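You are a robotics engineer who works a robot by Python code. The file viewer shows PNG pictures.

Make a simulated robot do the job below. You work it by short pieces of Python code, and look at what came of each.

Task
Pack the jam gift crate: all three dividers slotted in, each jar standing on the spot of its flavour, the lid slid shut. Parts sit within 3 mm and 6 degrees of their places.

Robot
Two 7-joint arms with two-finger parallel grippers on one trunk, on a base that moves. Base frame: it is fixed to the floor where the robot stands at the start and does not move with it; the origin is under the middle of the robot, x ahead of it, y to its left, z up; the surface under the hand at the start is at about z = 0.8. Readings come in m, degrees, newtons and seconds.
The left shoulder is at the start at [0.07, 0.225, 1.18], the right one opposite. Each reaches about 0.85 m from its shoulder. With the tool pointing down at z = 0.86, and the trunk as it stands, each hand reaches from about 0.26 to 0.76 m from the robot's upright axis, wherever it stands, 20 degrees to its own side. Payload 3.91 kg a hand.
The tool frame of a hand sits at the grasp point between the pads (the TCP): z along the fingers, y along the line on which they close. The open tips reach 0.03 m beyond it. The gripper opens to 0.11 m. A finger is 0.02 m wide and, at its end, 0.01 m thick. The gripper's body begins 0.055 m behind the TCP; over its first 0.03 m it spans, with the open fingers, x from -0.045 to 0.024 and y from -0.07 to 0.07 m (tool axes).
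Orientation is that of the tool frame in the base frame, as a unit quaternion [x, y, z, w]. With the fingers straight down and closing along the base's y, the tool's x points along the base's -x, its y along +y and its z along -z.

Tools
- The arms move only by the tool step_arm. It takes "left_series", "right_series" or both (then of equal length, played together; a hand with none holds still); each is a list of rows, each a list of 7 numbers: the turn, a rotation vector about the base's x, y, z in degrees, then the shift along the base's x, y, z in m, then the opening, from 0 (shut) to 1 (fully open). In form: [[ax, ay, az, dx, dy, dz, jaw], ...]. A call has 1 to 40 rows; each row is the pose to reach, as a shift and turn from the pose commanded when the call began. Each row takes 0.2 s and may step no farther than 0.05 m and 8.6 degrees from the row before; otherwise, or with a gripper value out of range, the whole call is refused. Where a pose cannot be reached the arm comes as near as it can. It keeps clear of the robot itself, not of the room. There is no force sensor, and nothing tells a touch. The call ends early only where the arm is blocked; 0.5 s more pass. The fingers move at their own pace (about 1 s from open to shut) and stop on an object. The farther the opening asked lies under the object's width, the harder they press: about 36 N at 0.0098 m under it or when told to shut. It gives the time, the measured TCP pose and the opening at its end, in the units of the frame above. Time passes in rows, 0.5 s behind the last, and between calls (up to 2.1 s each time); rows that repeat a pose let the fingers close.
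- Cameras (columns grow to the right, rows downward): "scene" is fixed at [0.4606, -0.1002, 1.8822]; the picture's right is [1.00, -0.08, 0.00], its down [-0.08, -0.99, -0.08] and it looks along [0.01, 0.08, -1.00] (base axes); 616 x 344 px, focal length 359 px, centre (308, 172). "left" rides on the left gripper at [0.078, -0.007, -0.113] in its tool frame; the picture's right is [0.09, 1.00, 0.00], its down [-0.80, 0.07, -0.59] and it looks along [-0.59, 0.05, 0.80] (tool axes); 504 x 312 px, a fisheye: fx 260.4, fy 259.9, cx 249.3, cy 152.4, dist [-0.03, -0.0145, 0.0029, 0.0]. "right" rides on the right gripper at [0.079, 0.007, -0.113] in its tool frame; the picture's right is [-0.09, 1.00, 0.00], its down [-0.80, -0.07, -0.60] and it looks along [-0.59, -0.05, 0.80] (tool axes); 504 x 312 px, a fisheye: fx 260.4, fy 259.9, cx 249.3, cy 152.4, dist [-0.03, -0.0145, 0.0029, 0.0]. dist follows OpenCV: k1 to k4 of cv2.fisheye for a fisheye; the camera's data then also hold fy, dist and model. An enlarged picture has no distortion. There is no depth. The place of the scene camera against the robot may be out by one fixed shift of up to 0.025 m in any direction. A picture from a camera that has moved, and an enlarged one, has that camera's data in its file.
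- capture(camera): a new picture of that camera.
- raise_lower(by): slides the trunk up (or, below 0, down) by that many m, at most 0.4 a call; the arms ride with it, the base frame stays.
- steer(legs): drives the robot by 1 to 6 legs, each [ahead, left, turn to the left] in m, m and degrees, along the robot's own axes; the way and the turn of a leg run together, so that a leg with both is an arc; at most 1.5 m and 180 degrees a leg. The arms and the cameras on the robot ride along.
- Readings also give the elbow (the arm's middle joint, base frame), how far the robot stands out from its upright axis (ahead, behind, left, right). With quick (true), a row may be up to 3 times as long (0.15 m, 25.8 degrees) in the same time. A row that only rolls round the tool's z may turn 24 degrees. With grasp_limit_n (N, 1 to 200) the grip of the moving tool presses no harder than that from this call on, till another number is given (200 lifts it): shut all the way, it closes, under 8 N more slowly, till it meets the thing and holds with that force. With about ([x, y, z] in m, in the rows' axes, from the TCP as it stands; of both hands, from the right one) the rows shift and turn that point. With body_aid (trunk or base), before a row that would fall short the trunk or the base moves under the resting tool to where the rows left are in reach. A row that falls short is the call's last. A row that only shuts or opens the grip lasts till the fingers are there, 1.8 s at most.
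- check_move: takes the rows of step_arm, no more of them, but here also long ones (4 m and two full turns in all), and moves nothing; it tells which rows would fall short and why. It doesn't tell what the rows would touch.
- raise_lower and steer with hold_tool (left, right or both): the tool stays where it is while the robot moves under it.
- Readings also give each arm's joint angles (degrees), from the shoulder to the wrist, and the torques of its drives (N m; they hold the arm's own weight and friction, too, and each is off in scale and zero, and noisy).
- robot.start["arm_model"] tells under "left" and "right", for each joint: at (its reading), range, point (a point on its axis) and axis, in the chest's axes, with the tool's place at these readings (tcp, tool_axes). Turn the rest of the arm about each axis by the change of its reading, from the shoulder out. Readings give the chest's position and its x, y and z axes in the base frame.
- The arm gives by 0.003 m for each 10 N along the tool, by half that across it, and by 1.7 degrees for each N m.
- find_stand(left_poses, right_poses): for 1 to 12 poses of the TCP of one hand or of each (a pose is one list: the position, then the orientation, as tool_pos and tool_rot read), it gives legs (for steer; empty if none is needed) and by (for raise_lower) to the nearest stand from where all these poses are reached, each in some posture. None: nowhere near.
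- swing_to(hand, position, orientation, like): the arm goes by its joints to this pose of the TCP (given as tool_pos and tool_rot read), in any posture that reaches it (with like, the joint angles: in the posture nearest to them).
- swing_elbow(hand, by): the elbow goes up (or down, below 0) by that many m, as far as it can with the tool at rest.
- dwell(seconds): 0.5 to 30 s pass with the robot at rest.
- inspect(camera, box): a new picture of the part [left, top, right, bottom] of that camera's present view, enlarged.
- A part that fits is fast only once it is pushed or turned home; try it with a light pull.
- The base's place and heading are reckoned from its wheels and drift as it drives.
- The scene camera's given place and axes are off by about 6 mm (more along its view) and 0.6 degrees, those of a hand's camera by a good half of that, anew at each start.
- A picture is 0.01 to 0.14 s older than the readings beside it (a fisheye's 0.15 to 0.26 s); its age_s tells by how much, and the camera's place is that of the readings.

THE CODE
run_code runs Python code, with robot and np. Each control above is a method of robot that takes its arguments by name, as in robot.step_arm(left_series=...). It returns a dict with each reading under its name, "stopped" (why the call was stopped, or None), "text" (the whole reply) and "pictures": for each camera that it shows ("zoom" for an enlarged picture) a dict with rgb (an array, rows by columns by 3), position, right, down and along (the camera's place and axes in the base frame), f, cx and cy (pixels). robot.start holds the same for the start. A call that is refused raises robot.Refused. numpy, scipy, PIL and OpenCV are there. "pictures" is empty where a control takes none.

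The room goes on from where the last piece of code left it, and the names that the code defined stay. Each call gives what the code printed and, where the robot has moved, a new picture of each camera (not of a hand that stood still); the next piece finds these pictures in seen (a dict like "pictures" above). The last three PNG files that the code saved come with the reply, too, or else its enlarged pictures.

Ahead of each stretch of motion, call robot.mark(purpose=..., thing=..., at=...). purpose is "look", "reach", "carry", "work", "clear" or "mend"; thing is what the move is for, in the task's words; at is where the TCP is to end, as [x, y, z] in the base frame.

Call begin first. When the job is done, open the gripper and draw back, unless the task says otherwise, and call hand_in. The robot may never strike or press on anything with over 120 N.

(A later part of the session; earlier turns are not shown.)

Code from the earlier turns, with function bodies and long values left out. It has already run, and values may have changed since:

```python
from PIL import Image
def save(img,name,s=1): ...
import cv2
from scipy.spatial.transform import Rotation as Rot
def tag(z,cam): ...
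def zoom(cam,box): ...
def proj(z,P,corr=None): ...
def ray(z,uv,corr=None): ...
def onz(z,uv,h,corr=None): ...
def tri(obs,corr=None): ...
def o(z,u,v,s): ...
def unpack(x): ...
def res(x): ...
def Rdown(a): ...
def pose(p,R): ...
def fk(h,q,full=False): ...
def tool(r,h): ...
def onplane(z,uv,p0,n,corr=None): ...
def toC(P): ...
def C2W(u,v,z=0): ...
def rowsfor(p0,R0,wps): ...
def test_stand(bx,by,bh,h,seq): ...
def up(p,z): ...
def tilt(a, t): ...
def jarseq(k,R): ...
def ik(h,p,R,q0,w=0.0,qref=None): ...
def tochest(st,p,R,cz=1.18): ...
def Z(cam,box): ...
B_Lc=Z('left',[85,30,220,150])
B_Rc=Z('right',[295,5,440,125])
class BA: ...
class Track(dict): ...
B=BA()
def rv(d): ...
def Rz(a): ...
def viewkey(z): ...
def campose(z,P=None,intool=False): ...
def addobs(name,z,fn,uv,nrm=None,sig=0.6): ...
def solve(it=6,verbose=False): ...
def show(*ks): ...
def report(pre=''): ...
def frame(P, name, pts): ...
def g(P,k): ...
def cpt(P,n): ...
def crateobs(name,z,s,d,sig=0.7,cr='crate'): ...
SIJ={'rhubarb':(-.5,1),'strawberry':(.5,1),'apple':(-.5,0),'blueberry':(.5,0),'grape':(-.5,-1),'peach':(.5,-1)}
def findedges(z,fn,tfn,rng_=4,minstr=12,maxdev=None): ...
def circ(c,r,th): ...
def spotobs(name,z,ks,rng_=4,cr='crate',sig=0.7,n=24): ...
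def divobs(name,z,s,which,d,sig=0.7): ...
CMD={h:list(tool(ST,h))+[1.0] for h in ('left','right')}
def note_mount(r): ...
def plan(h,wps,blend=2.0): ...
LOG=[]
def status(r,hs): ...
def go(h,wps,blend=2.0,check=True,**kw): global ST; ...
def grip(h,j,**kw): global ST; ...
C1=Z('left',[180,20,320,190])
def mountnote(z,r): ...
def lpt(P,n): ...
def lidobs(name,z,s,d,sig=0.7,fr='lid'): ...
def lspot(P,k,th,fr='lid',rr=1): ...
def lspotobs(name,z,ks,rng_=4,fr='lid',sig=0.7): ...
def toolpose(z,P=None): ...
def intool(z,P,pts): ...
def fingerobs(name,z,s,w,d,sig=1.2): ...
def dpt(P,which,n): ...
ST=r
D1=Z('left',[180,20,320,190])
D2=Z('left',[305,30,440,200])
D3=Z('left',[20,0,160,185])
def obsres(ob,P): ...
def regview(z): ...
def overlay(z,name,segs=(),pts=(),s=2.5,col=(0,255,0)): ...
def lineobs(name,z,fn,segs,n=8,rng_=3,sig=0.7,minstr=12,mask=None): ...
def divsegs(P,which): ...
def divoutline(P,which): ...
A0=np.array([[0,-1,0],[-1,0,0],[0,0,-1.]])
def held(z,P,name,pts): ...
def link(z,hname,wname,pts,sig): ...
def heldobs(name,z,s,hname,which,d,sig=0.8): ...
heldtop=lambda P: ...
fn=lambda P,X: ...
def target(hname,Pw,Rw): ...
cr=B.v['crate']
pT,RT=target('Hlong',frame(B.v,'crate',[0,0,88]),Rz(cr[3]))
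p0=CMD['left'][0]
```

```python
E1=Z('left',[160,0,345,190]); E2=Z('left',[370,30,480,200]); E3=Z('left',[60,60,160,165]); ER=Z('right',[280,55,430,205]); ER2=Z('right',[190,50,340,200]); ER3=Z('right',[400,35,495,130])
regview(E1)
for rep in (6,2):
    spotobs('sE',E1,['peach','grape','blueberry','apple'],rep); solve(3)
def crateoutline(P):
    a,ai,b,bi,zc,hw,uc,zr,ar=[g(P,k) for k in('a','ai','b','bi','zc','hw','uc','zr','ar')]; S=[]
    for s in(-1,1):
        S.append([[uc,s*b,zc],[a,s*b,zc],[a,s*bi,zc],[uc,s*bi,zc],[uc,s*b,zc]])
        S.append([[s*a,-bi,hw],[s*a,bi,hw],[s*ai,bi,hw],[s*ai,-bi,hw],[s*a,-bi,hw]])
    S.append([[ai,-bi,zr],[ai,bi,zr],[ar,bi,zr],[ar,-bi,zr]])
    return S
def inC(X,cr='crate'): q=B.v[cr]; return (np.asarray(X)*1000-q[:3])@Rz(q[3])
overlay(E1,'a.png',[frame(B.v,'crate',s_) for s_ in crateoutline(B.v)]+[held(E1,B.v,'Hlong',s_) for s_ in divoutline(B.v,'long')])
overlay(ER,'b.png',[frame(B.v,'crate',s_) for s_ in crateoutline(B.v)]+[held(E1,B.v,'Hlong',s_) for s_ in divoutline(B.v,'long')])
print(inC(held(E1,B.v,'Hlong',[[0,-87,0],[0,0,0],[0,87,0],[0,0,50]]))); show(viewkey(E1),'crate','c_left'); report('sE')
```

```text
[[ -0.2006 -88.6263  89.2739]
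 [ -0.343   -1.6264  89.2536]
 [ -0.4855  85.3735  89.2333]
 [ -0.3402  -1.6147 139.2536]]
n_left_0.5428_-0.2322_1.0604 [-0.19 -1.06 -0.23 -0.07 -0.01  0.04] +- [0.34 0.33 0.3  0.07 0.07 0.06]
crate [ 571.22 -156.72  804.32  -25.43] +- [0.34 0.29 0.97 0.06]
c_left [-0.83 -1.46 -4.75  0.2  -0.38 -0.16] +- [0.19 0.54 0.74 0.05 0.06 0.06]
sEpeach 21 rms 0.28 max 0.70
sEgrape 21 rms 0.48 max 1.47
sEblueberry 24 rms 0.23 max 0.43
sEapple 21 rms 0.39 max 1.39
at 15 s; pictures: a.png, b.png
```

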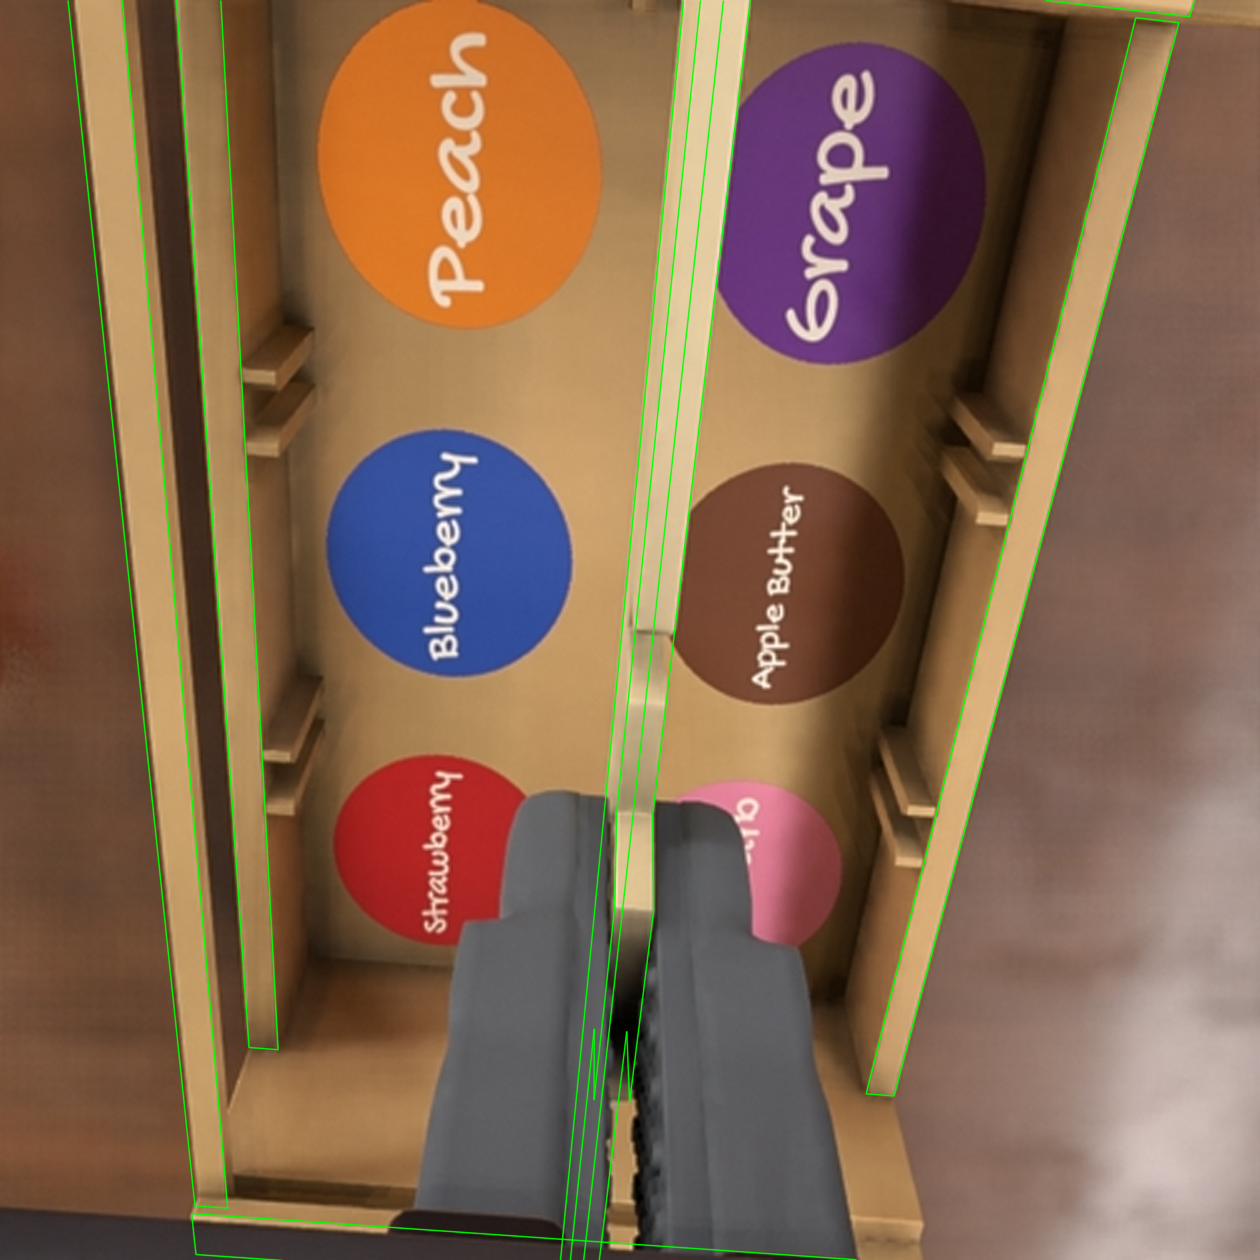

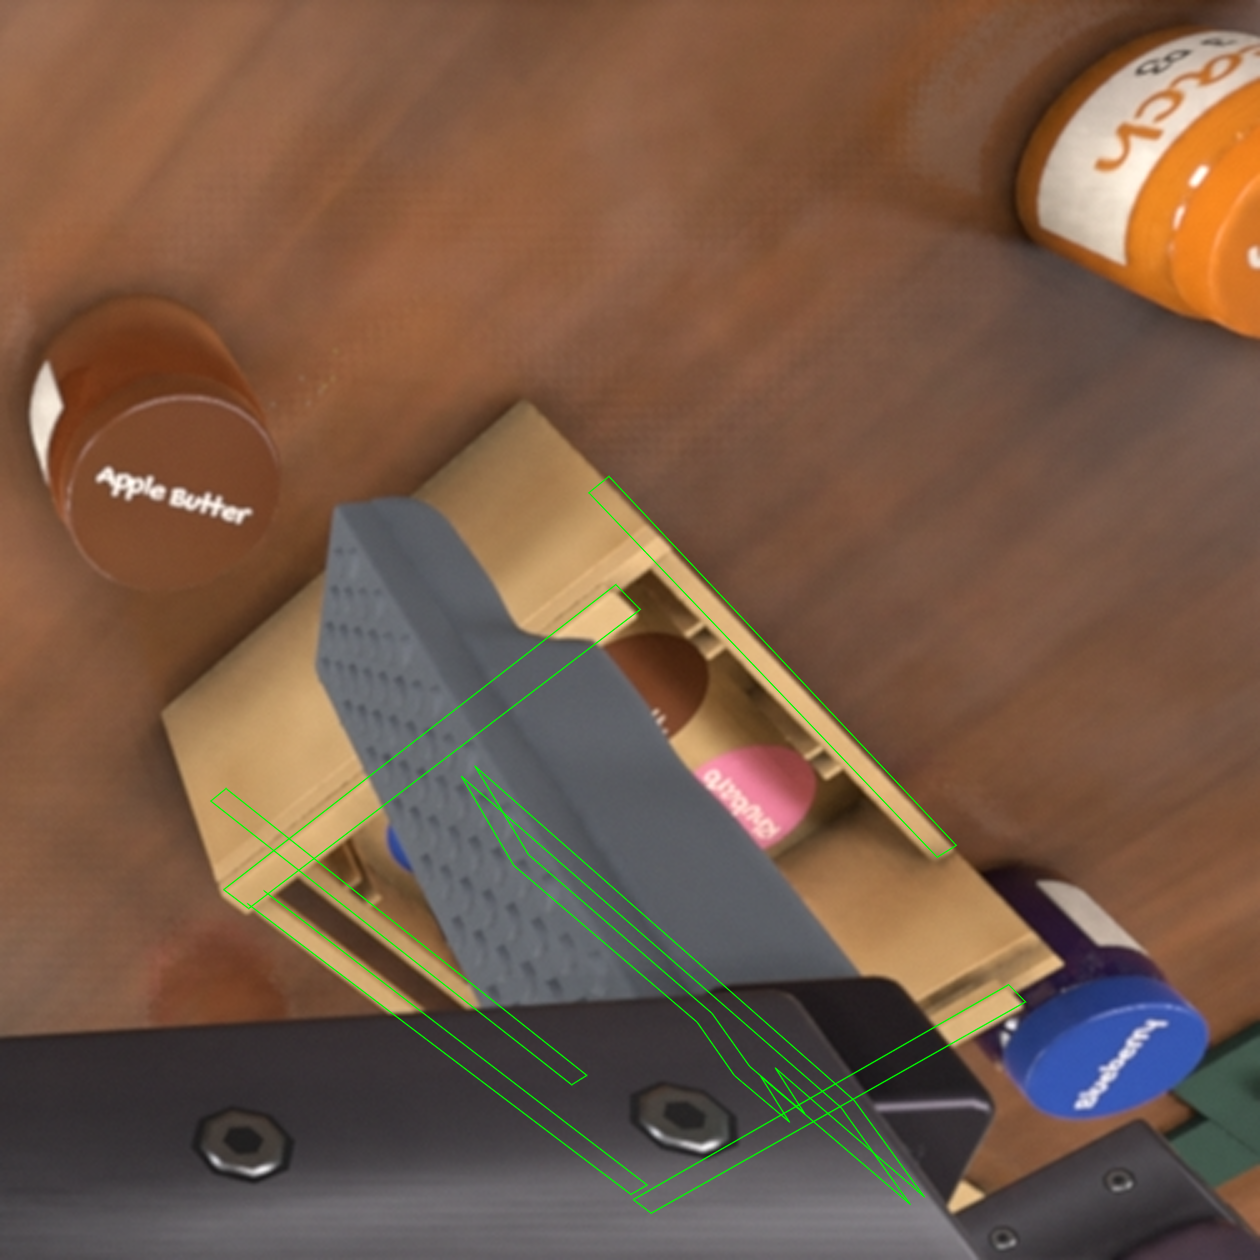

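```python
def wallsegs(P,v0=-80,v1=80):
    a,ai,bi,hw,zr,ar=[g(P,k) for k in('a','ai','bi','hw','zr','ar')]
    return [([-a,v0,hw],[-a,v1,hw]),([-ai,v0,hw],[-ai,v1,hw]),([ai,v0,hw],[ai,v1,hw]),([ai,v0,zr],[ai,v1,zr]),([ar,v0,zr],[ar,v1,zr])]
cfn=lambda P,X:frame(P,'crate',X)
crateobs('cER',ER,2.5,dict(Rbot_no=(526,400),Rbot_fo=(162,715),Rcap_no=(615,589),Rcap_ni=(638,612),Rcap_fo=(221,893),Rcap_fi=(244,914),Ltop_no=(1063,963),Lcap_no=(1023,1003),Lcap_ni=(1007,985)),1.0)
crateobs('cE1',E1,2.5,dict(Lwall_no=(893,1098),Lwall_ni=(865,1096),Lwall_fi=(279,1050),Lwall_fo=(249,1048),Lled_ni=(921,1222),Rwall_no=(1179,23),Rwall_ni=(1139,19)),1.0)
heldobs('hl2',E1,2.5,'Hlong','long',dict(tabRf=(616,907),tabRn=(653,910),tbbRf=(619,812),tbbRn=(653,814)))
for rep in (4,2):
    lineobs('wE',E1,cfn,wallsegs,rng_=rep); lineobs('hl2e',E1,lambda P,X:held(E1,P,'Hlong',X),heldtop,rng_=rep)
    lineobs('wB',B_Lc,cfn,lambda P:wallsegs(P,-80,-20),rng_=rep); lineobs('wBR',B_Rc,cfn,lambda P:wallsegs(P,-50,70),rng_=rep)
    spotobs('sE',E1,['strawberry'],rep)
    solve(4)
print(inC(held(E1,B.v,'Hlong',[[0,-87,0],[0,0,0],[0,87,0],[0,0,50]]))); show(viewkey(E1),'crate','c_left','c_right','Hlong','zr','ar','ai','a','bi','Ll','hw','zc','zl','zw'); report('cE'); report('w'); report('hl')
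# guide tops
for uv in [(243,371),(277,375),(275,388),(246,443),(280,445),(279,456),(994,443),(993,455),(978,511),(977,522),(264,751),(292,753),(292,762),(268,803),(295,806),(295,813)]:
    print(uv,np.round(inC(onz(E1,np.array(uv)/2.5,(B.v['crate'][2]+g(B.v,'hw'))/1000)),1))
for uv in [(313,329),(315,386),(946,397),(940,452)]: print('floor',np.round(inC(onz(E1,np.array(uv)/2.5,(B.v['crate'][2])/1000)),1))
```

```text
[[  0.0376 -88.7109  89.3775]
 [ -0.1617  -1.7111  89.3906]
 [ -0.3611  85.2887  89.4038]
 [ -0.0855  -1.7185 139.3906]]
n_left_0.5428_-0.2322_1.0604 [ 0.06 -1.09 -0.16 -0.02  0.05  0.06] +- [0.3  0.3  0.27 0.07 0.06 0.05]
crate [ 571.29 -156.56  804.25  -25.42] +- [0.3  0.27 0.95 0.05]
c_left [-0.97 -1.48 -4.72  0.2  -0.34 -0.14] +- [0.18 0.53 0.74 0.05 0.05 0.05]
c_right [ 2.29 -0.97 -2.03  0.01  0.09 -0.24] +- [0.28 0.57 0.89 0.07 0.07 0.07]
Hlong [-1.57  0.22 53.9   0.05 -0.2  -0.  ] +- [0.27 0.17 0.96 0.17 0.1  0.09]
zr [74.75] +- [0.26]
ar [64.3] +- [0.14]
ai [58.06] +- [0.08]
a [63.89] +- [0.08]
bi [87.95] +- [0.11]
Ll [86.81] +- [0.15]
hw [33.08] +- [0.17]
zc [79.93] +- [0.18]
zl [69.1] +- [0.32]
zw [75.09] +- [0.26]
cER 18 rms 0.65 max 1.30
cE1 14 rms 0.74 max 1.94
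wE 39 rms 0.42 max 1.17
wB 40 rms 0.63 max 1.44
wBR 40 rms 0.56 max 1.19
hl1 8 rms 0.49 max 0.99
hl1e 13 rms 0.42 max 1.00
hl2 8 rms 0.42 max 0.91
hl2e 13 rms 0.34 max 0.90
(243, 371) [ 58.  -35.5  33.1]
(277, 375) [ 53.1 -35.4  33.1]
(275, 388) [ 53.5 -33.6  33.1]
(246, 443) [ 58.1 -25.5  33.1]
(280, 445) [ 53.1 -25.7  33.1]
(279, 456) [ 53.3 -24.1  33.1]
(994, 443) [-52.9 -35.7  33.1]
(993, 455) [-53.2 -34.   33.1]
(978, 511) [-52.9 -25.7  33.1]
(977, 522) [-53.2 -24.1  33.1]
(264, 751) [57.9 24.3 33.1]
(292, 753) [53.1 24.3 33.1]
(292, 762) [53.2 25.9 33.1]
(268, 803) [57.7 34.1 33.1]
(295, 806) [53.  34.3 33.1]
(295, 813) [53.1 35.6 33.1]
floor [ 53.4 -35.7   0. ]
floor [ 53.3 -27.    0. ]
floor [-52.1 -34.9   0. ]
floor [-53.1 -26.1   0. ]
at 15 s; pictures: none, as the robot has not moved
```

```python
def cvec(u,v,z): return Rz(B.v['crate'][3])@np.array([u,v,z])/1000
p0,R0,_=CMD['left']
r=go('left',[(p0+cvec(0.15,1.7,-2),Rz(-0.1)@R0,None,0.004,1.0),(p0+cvec(0.15,1.7,-50),None,None,0.012)],blend=1.0)
def look_long(tagn,spots=('peach','grape','blueberry','apple')):
    z=Z('left',[150,0,355,190]); regview(z)
    for rep in (7,2):
        spotobs('s'+tagn,z,spots,rep); solve(2)
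    lineobs('w'+tagn,z,cfn,lambda P:wallsegs(P,-55,50),rng_=2); solve(2)
    overlay(z,'a.png',[frame(B.v,'crate',s_) for s_ in crateoutline(B.v)]+[held(z,B.v,'Hlong',s_) for s_ in divoutline(B.v,'long')])
    print(inC(held(z,B.v,'Hlong',[[0,-87,0],[0,0,0],[0,87,0],[0,0,50]]))); show(viewkey(z),'crate'); report('s'+tagn)
    return z
F1=look_long('F')
```

```text
7 rows
left pos [ 0.571  -0.1569  0.8981] err mm [-1.7  0.4  2.2] rot err [ 0.47 -0.11 -0.06] w 0.0034 q [106.9, -9.7, -115.0, 77.3, -66.4, 22.0, -102.0] tq [14.96, 3.83, 4.32, -2.24, -0.01, -0.23, -0.06]
t 16.8 stopped None chest [0.164, 0.059, 1.1813]
[[  0.3329 -83.8431  37.1822]
 [  0.836    3.1494  38.2101]
 [  1.3391  90.1418  39.238 ]
 [  0.8977   2.5583  88.2066]]
n_left_0.5445_-0.2310_1.0086 [-0.04  0.17 -0.36  0.01  0.01  0.03] +- [0.27 0.27 0.3  0.08 0.07 0.06]
crate [ 571.29 -156.59  804.29  -25.43] +- [0.27 0.25 0.94 0.05]
sFpeach 5 rms 0.91 max 1.40
sFgrape 10 rms 4.11 max 7.06
sFblueberry 9 rms 4.24 max 6.84
sFapple 9 rms 3.83 max 6.14
at 17 s; pictures: scene, left, a.png
```

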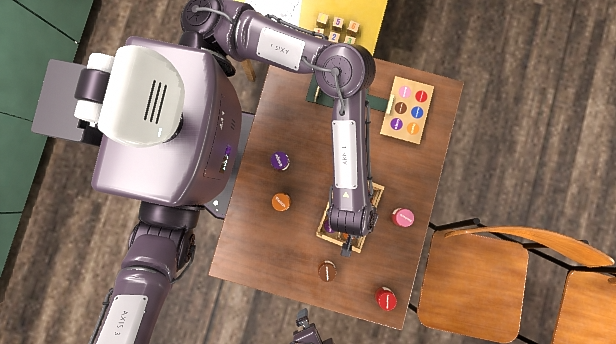

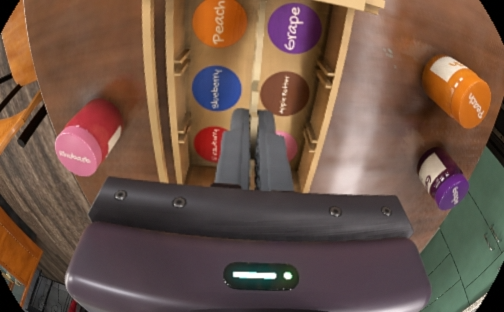

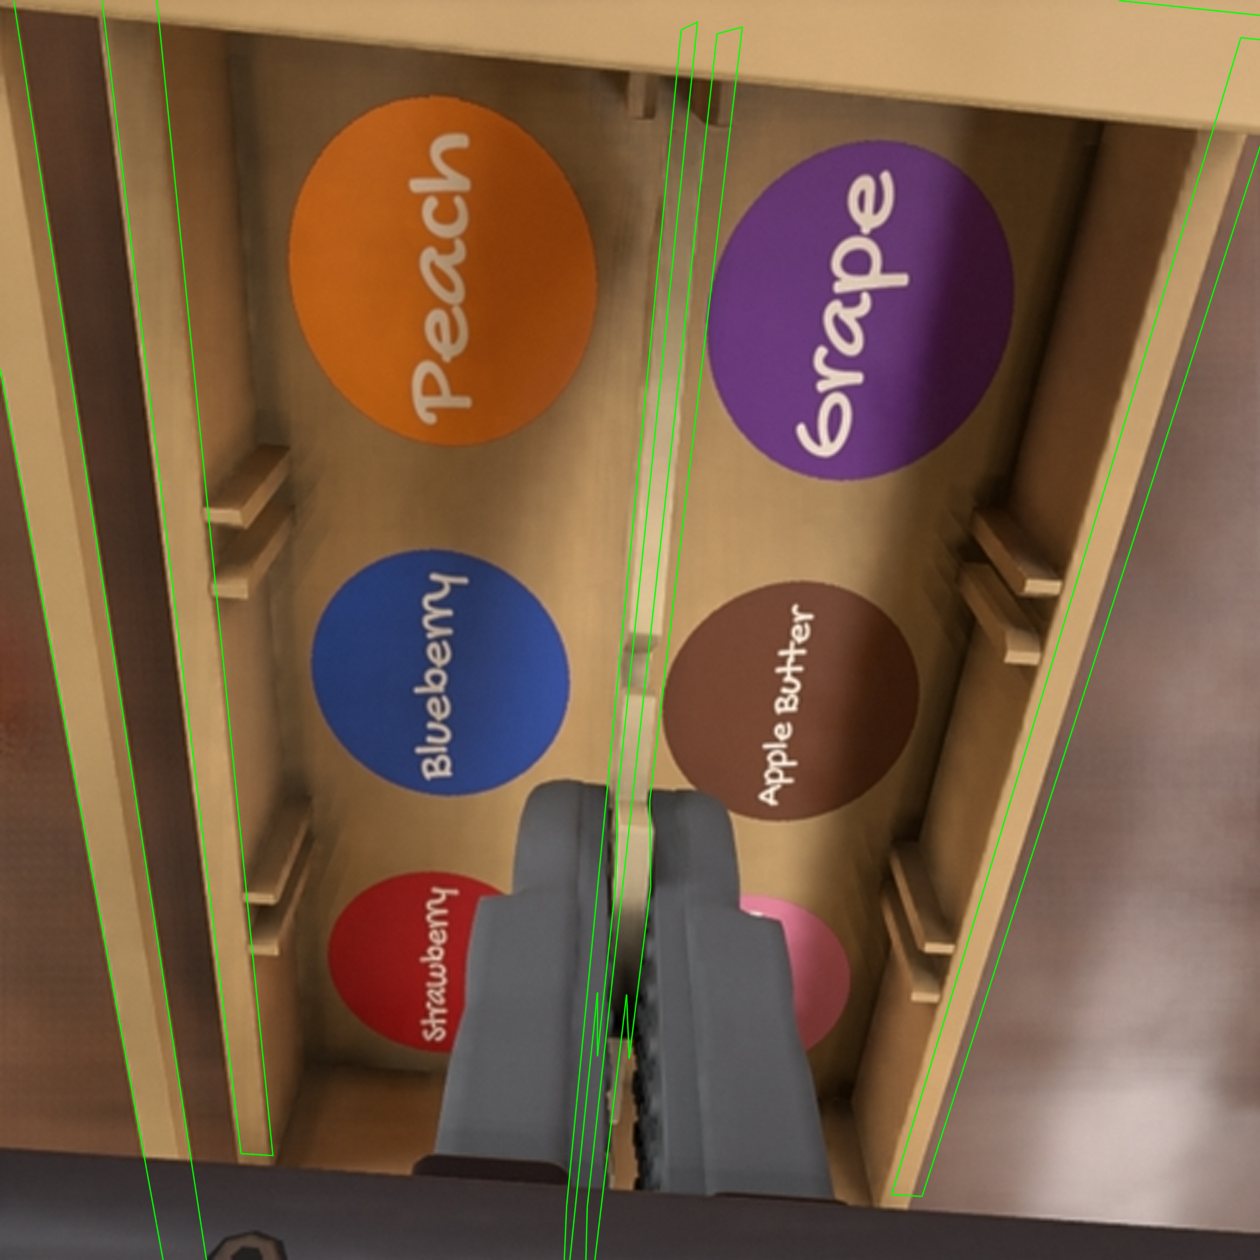

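```python
for k in [k for k in B.obs if k.startswith('sF') or k=='wF']: del B.obs[k]
G1=Z('scene',[300,165,400,265]); GR=Z('right',[280,55,430,205]); G2=Z('left',[200,0,310,110])
overlay(G1,'a.png',[frame(B.v,'crate',s_) for s_ in crateoutline(B.v)],s=2.2)
overlay(GR,'b.png',[frame(B.v,'crate',s_) for s_ in crateoutline(B.v)])
G3=Z('left',[215,80,295,200]); save(np.hstack([G2['rgb'],G3['rgb']]),'c.png',1.6)
print(ST['text'])
```

```text
time: 16.8
left_tool_pos: [0.571, -0.1569, 0.8981]
left_tool_rot: [-0.532, 0.847, 0.003, 0.003]
left_grip_width: 0.0034
left_joint angles: [106.9, -9.7, -115.0, 77.3, -66.4, 22.0, -102.0]
left_joint torques: [14.96, 3.83, 4.32, -2.24, -0.01, -0.23, -0.06]
left_elbow: [0.5425, 0.119, 1.2593]
right_tool_pos: [0.4493, -0.4222, 1.0794]
right_tool_rot: [-0.171, 0.985, 0.001, 0.0]
right_grip_width: 0.1099
right_joint angles: [-6.2, 136.3, 7.3, 111.6, -67.9, 41.4, 90.3]
right_joint torques: [9.94, 8.57, 5.86, -5.35, -0.02, -0.02, 0.08]
right_elbow: [0.15, -0.3807, 1.3961]
left joints allow a turn about the tool's z of: [80.0, -280.0]
trunk travel left (down, up): [-0.675, 0.265]
robot x, y, heading: [0.1646, 0.0645, -16.0]
stands out: [0.515, 0.265, 0.286, 0.512]
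chest position: [0.164, 0.059, 1.1813]
chest axes: [[0.9622, -0.2724, -0.0032], [0.2724, 0.9622, 0.0026], [0.0024, -0.0034, 1.0]]
at 17 s; pictures: a.png, b.png, c.png
```

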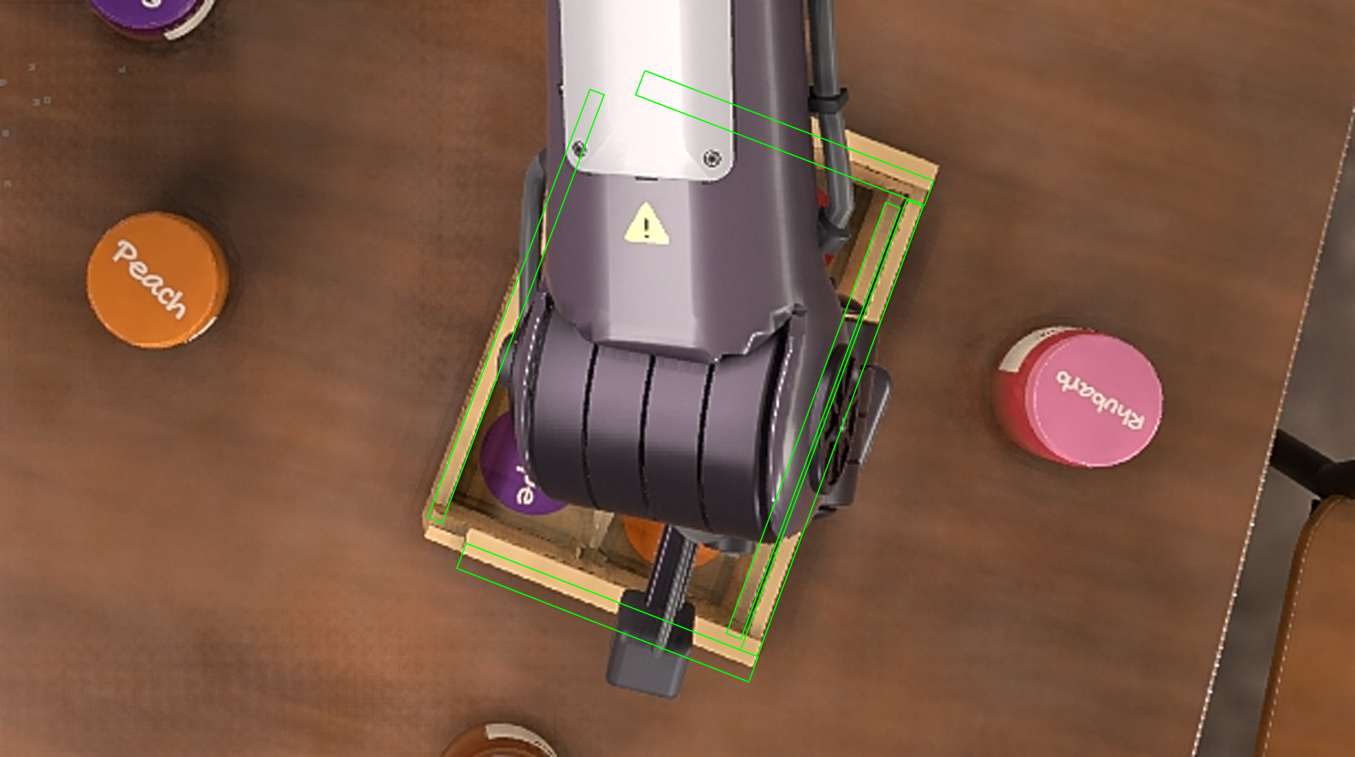

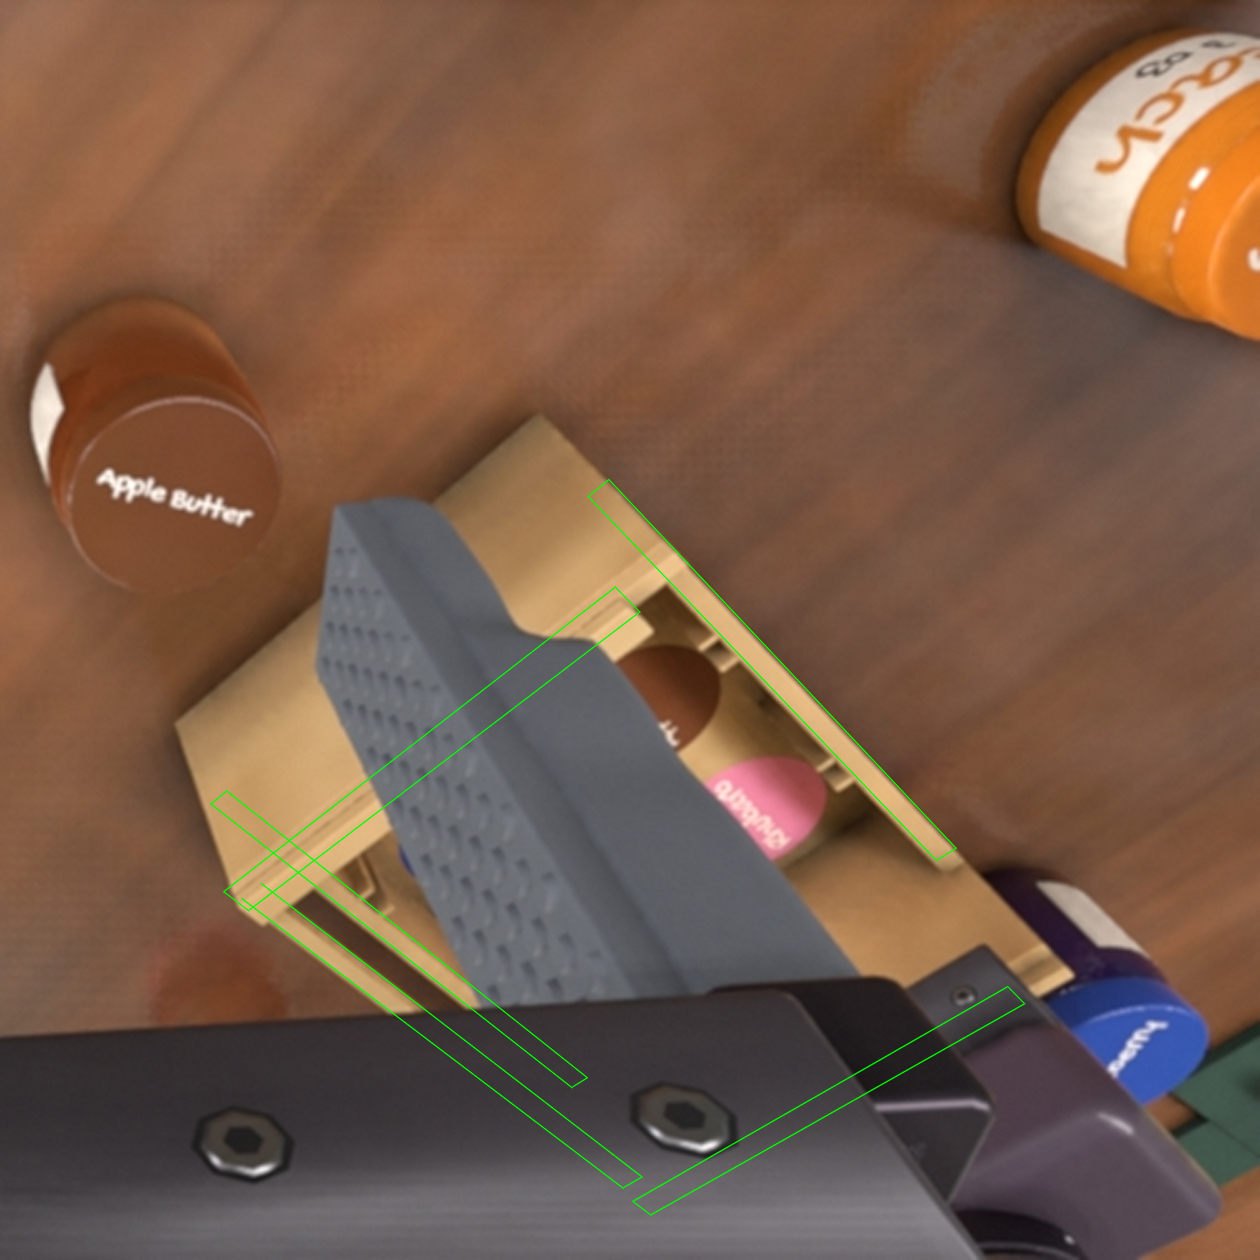

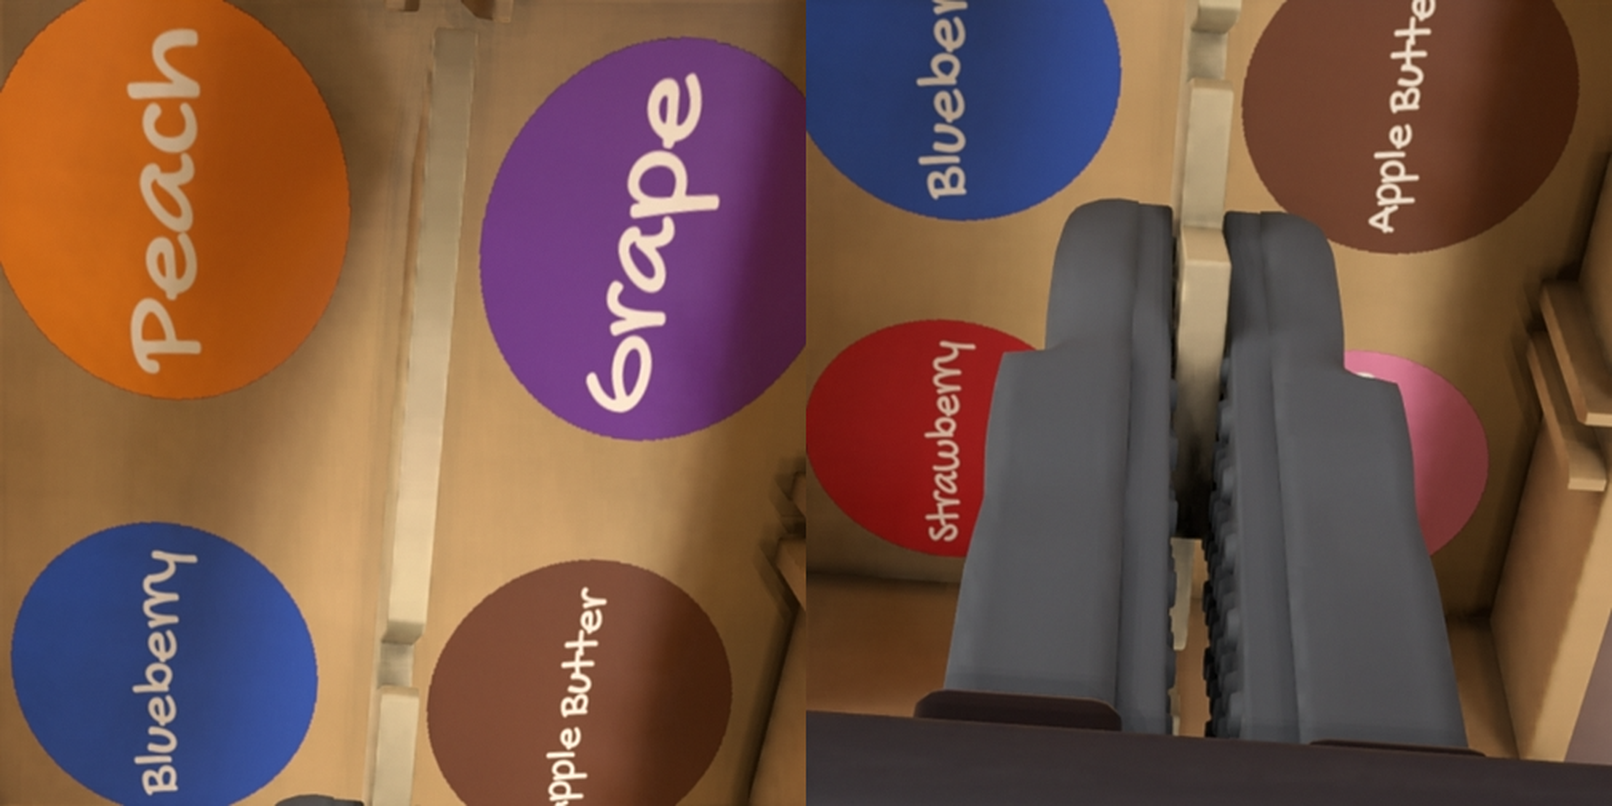

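```python
B.add('so',34,2); B.add('si',26,2)
def dpt(P,which,n):
    Lh=g(P,'Ll' if which.startswith('long') else 'Ls'); s={'R':-1,'L':1}[n[3]]; x={'n':-1,'f':1,'c':0}[n[4]]*g(P,'dt'); k=n[:3]
    if k=='top': return [x,s*Lh,g(P,'dh')]
    if k=='bot': return [x,s*Lh,0]
    if k=='tab': return [x,s*g(P,'tw'),g(P,'th')]
    return [x,s*g(P,{'tbb':'tb','slo':'so','sli':'si'}[k]),g(P,'dh')]
divobs('dl3',C1,2.5,'long',dict(sloRf=(678,338),sloRn=(718,341),sliRf=(671,405),sliRn=(709,407),sliLf=(628,839),sliLn=(660,841),sloLf=(622,872),sloLn=(654,874)),1.0)
B.add('crate2',B.v['crate']+[3,6,0,0],[10,10,10,3])
B.obs['z2']=(None,lambda P:P['crate2'][2:3]-P['crate'][2:3],None,None,0.1)
B.add('Hlong2',[-10,0.2,52,0,20,0],[20,0.4,20,.3,30,.3])
crateobs('cGR',GR,2.5,dict(Rbot_no=(540,413),Rbot_fo=(176,725),Rcap_ni=(654,629),Rcap_fo=(237,905),Rcap_fi=(261,926),Ltop_no=(1075,974)),1.0,cr='crate2')
addobs('cGRj',GR,lambda P:np.zeros((1,3))+onz(ER,np.array([172,495])/2.5,0.861),np.array([173,497])/2.5)
crateobs('cG1',G1,2.2,dict(Lcap_fo=(939,166),Rcap_fo=(753,668),Rcap_no=(459,553),Rcap_ni=(468,529),Rtop_no=(425,538)),0.7,cr='crate2')
for k,uv in dict(peach=(443,268),grape=(861,308),blueberry=(440,670),apple=(791,698)).items():
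    addobs('tmp'+k,F1,lambda P,k=k:frame(P,'crate2',[[SIJ[k][0]*60,SIJ[k][1]*60,0]]),np.array(uv)/2.5,None,3)
heldobs('h2a',G2,1.6,'Hlong2','long',dict(topRf=(437,29),topRn=(476,31),sloRf=(386,620),sloRn=(422,623),sliRf=(380,687),sliRn=(418,689)),1.2)
heldobs('h2b',G3,1.6,'Hlong2','long',dict(tbbRf=(1183-806,228),tbbRn=(1222-806,230),tabRf=(1184-806,260),tabRn=(1229-806,263),sliRf=(1191-806,81),sliRn=(1233-806,83)),1.2)
solve(8)
for k in [k for k in B.obs if k.startswith('tmp')]: del B.obs[k]
for rep in (6,2):
    spotobs('sF',F1,['peach','grape','blueberry','apple','strawberry'],rep,cr='crate2'); solve(3)
lineobs('wF',F1,lambda P,X:frame(P,'crate2',X),lambda P:wallsegs(P,-55,50),rng_=2); solve(4)
show('crate','crate2','Hlong','Hlong2',viewkey(F1),'so','si'); report('sF'); report('h2'); report('cG')
print(inC(held(F1,B.v,'Hlong2',[[0,-86.8,0],[0,-86.8,34],[0,0,0],[0,86.8,0],[0,86.8,34],[0,0,50]]),'crate2'))
print('tcp',inC(toolpose(F1)[0],'crate2'),toolpose(F1)[1][:,2]@Rz(B.v['crate2'][3]))
overlay(F1,'a.png',[frame(B.v,'crate2',s_) for s_ in crateoutline(B.v)]+[held(F1,B.v,'Hlong2',s_) for s_ in divoutline(B.v,'long')])
```

```text
crate [ 571.83 -156.36  804.01  -25.36] +- [0.26 0.25 0.93 0.05]
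crate2 [ 574.24 -151.04  803.97  -25.44] +- [0.3  0.31 0.93 0.09]
Hlong [-1.65  0.25 54.01  0.05 -0.2  -0.05] +- [0.26 0.16 0.95 0.17 0.1  0.09]
Hlong2 [-16.61   0.11  48.84  -0.04 -25.16  -0.09] +- [0.28 0.2  1.73 0.23 0.77 0.14]
n_left_0.5445_-0.2310_1.0086 [-1.27 -0.63  0.99  0.    0.02 -0.  ] +- [0.29 0.3  0.25 0.07 0.06 0.07]
so [33.49] +- [0.13]
si [26.94] +- [0.11]
sFpeach 24 rms 0.32 max 0.69
sFgrape 24 rms 0.30 max 0.44
sFblueberry 24 rms 0.24 max 0.53
sFapple 23 rms 0.27 max 0.45
sFstrawberry 15 rms 0.12 max 0.27
h2a 12 rms 1.06 max 1.91
h2b 12 rms 1.05 max 2.37
cGR 12 rms 0.40 max 0.79
cGRj 2 rms 0.12 max 0.13
cG1 10 rms 0.68 max 1.49
[[ -0.4644 -67.6695   7.5352]
 [ -0.4564 -82.3765  38.1898]
 [ -0.0073  10.5888  45.0806]
 [  0.4499  88.8472  82.626 ]
 [  0.4579  74.1403 113.2806]
 [  0.0046 -11.039   90.1609]]
tcp [ 0.1032 -6.4214 93.7857] [-0.0021  0.0083 -1.    ]
at 17 s; pictures: a.png
```

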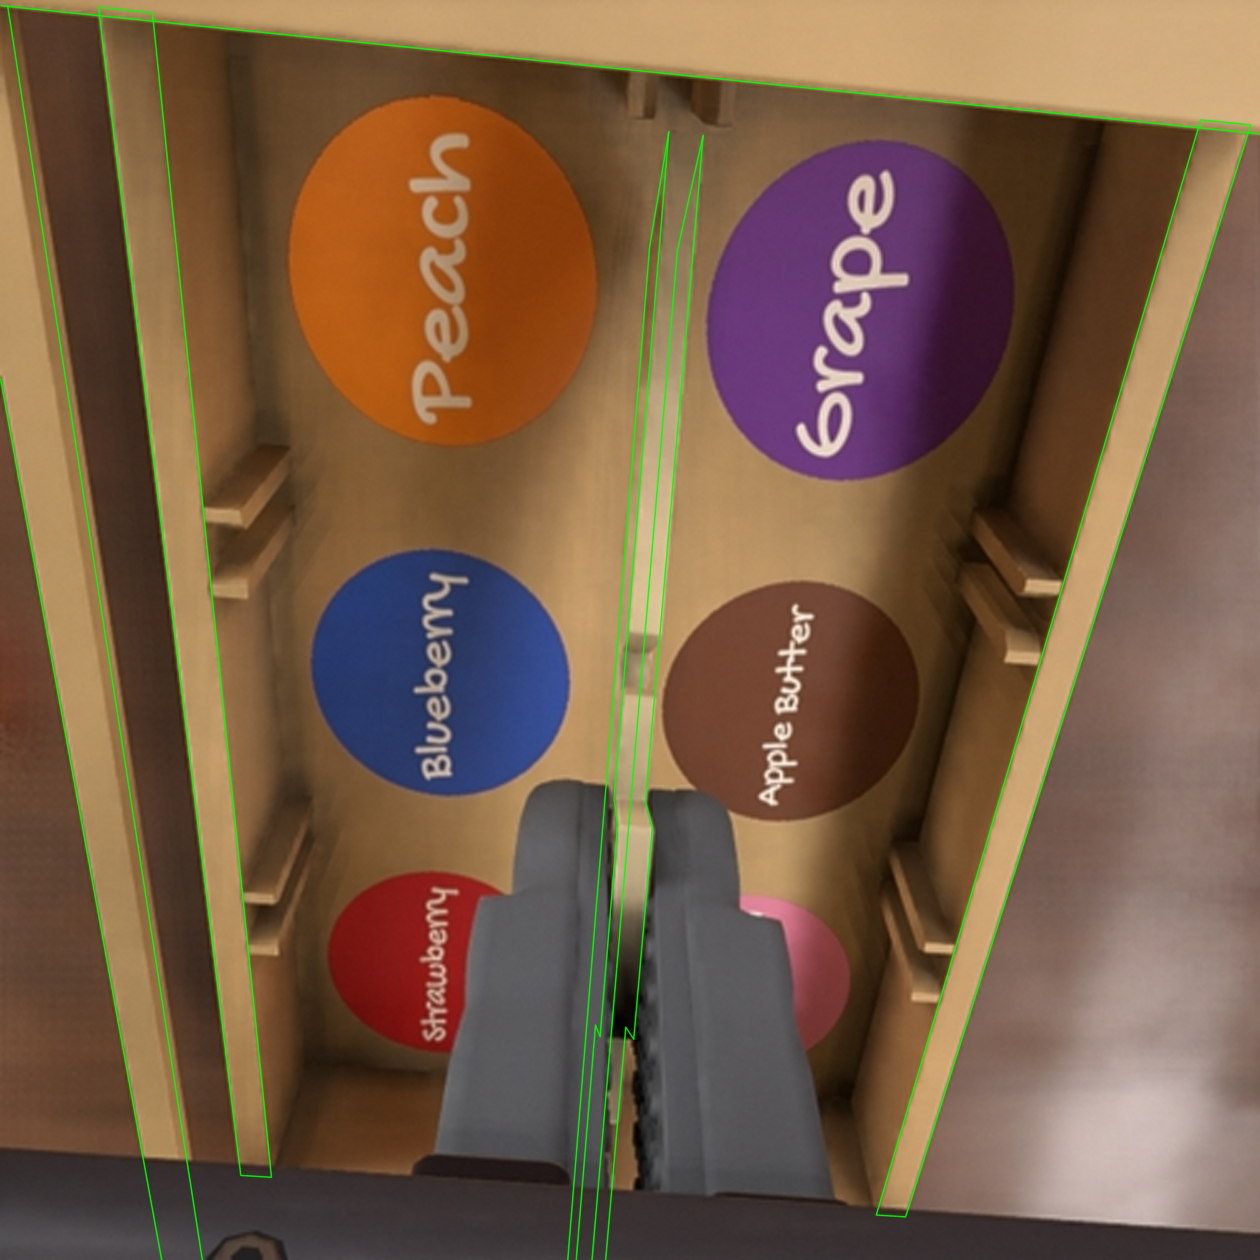

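```python
CR='crate2'
def Rx(a): return rv([a,0,0])
def partC(p,R,hname,pts):
    q=B.v[hname]; return inC(p+(np.asarray(pts,float)@(rv(q[3:])@A0).T+q[:3])@R.T/1000,CR)
def toolC(p,R,pts): return inC(p+np.asarray(pts,float)@R.T/1000,CR)
def rowposes(h,rows): return [(CMD[h][0]+r_[3:6],rv(r_[:3])@CMD[h][1]) for r_ in rows]
for z in (C1,D1,E1,F1): print(toolpose(z)[0])
print([l[3] for l in LOG if l[0]=='left'])
cy=B.v[CR][3]
pS,RS=target('Hlong2',frame(B.v,CR,[0,0,0]),Rz(cy)); print('seated: tcp',inC(pS,CR),'body',toolC(pS,RS,[[-45,70,-55],[-45,-70,-55],[-45,70,-85],[9.5,0,30],[-9.5,0,30]]))
pT,RT=target('Hlong2',frame(B.v,CR,[0,2.5,94]),Rz(cy)@Rx(3))
p0,R0,_=CMD['left']
wps=[(p0+[0,0,0.022],None,None,0.015),(pT+[0.001,0,0.012],RT,None,0.015),(pT+[0.001,0,0],None,None,0.008)]
rows,_=plan('left',wps,1.5)
for p,R in rowposes('left',rows): print(np.round(partC(p,R,'Hlong2',[[0,-87,0],[0,-87,34],[0,87,0]])[:,1:].ravel(),1))
print(robot.check_move(left_series=rowsfor(p0,R0,[(pT,RT,0),(pS,RS,0)]))['text'])
```

```text
[0.6368 0.2004 0.9043]
[0.633  0.1997 0.8577]
[ 0.5706 -0.1593  0.9473]
[ 0.5716 -0.1569  0.8978]
[array([0.6372, 0.1996, 0.905 ]), array([0.6372, 0.1996, 0.905 ]), array([0.6346, 0.2003, 0.858 ]), array([0.6346, 0.2003, 0.858 ]), array([ 0.5719, -0.1588,  0.9459]), array([ 0.5727, -0.1573,  0.8959])]
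seated: tcp [ 0.0681  5.7317 51.2708] body [[-69.8729  69.9413  81.8548]
 [ 70.1269  69.7454  81.9955]
 [-69.8823  82.694  109.0093]
 [  0.0615 -15.6199  28.1546]
 [  0.0937   1.5779  20.0779]]
[-68.4  10.8 -82.9  41.5  89.1  84.7]
[-68.8  23.8 -83.1  54.7  89.2  96.6]
[-72.5  42.3 -84.5  74.1  90.3 103.4]
[-77.9  64.6 -86.   97.7  91.1 105.9]
[-82.1  87.5 -86.2 121.3  90.7 108.6]
[-83.8  97.  -85.8 130.9  89.9 106.9]
[-84.   91.7 -85.7 125.6  89.8 100.8]
[-84.   89.4 -85.7 123.4  89.8  98.6]
every row is in reach
at 17 s; pictures: scene
```

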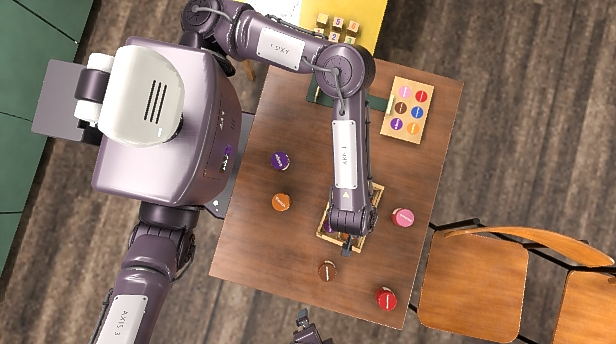

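```python
robot.mark(purpose='mend',thing='long divider',at=[float(v) for v in pS])
r=go('left',wps,blend=1.5)
H1=Z('left',[150,0,355,190]); regview(H1); HS=Z('scene',[305,200,385,260]); HR=Z('right',[280,55,430,205])
segs=[frame(B.v,CR,s_) for s_ in crateoutline(B.v)]+[held(H1,B.v,'Hlong2',s_) for s_ in divoutline(B.v,'long')]
overlay(H1,'a.png',segs); overlay(HS,'b.png',segs,s=2.2); save(HR,'c.png',2.5)
```

```text
8 rows
left pos [ 0.5774 -0.146   0.9492] err mm [-0.3  0.1 -0.3] rot err [-0.    0.26  0.18] w 0.0033 q [104.8, 13.2, -105.7, 92.6, -54.9, 20.6, -103.9] tq [17.3, 0.81, 7.5, -1.68, 0.76, 0.03, -0.01]
t 18.7 stopped None chest [0.165, 0.0621, 1.1801]
at 19 s; pictures: scene, left, a.png, b.png, c.png
```

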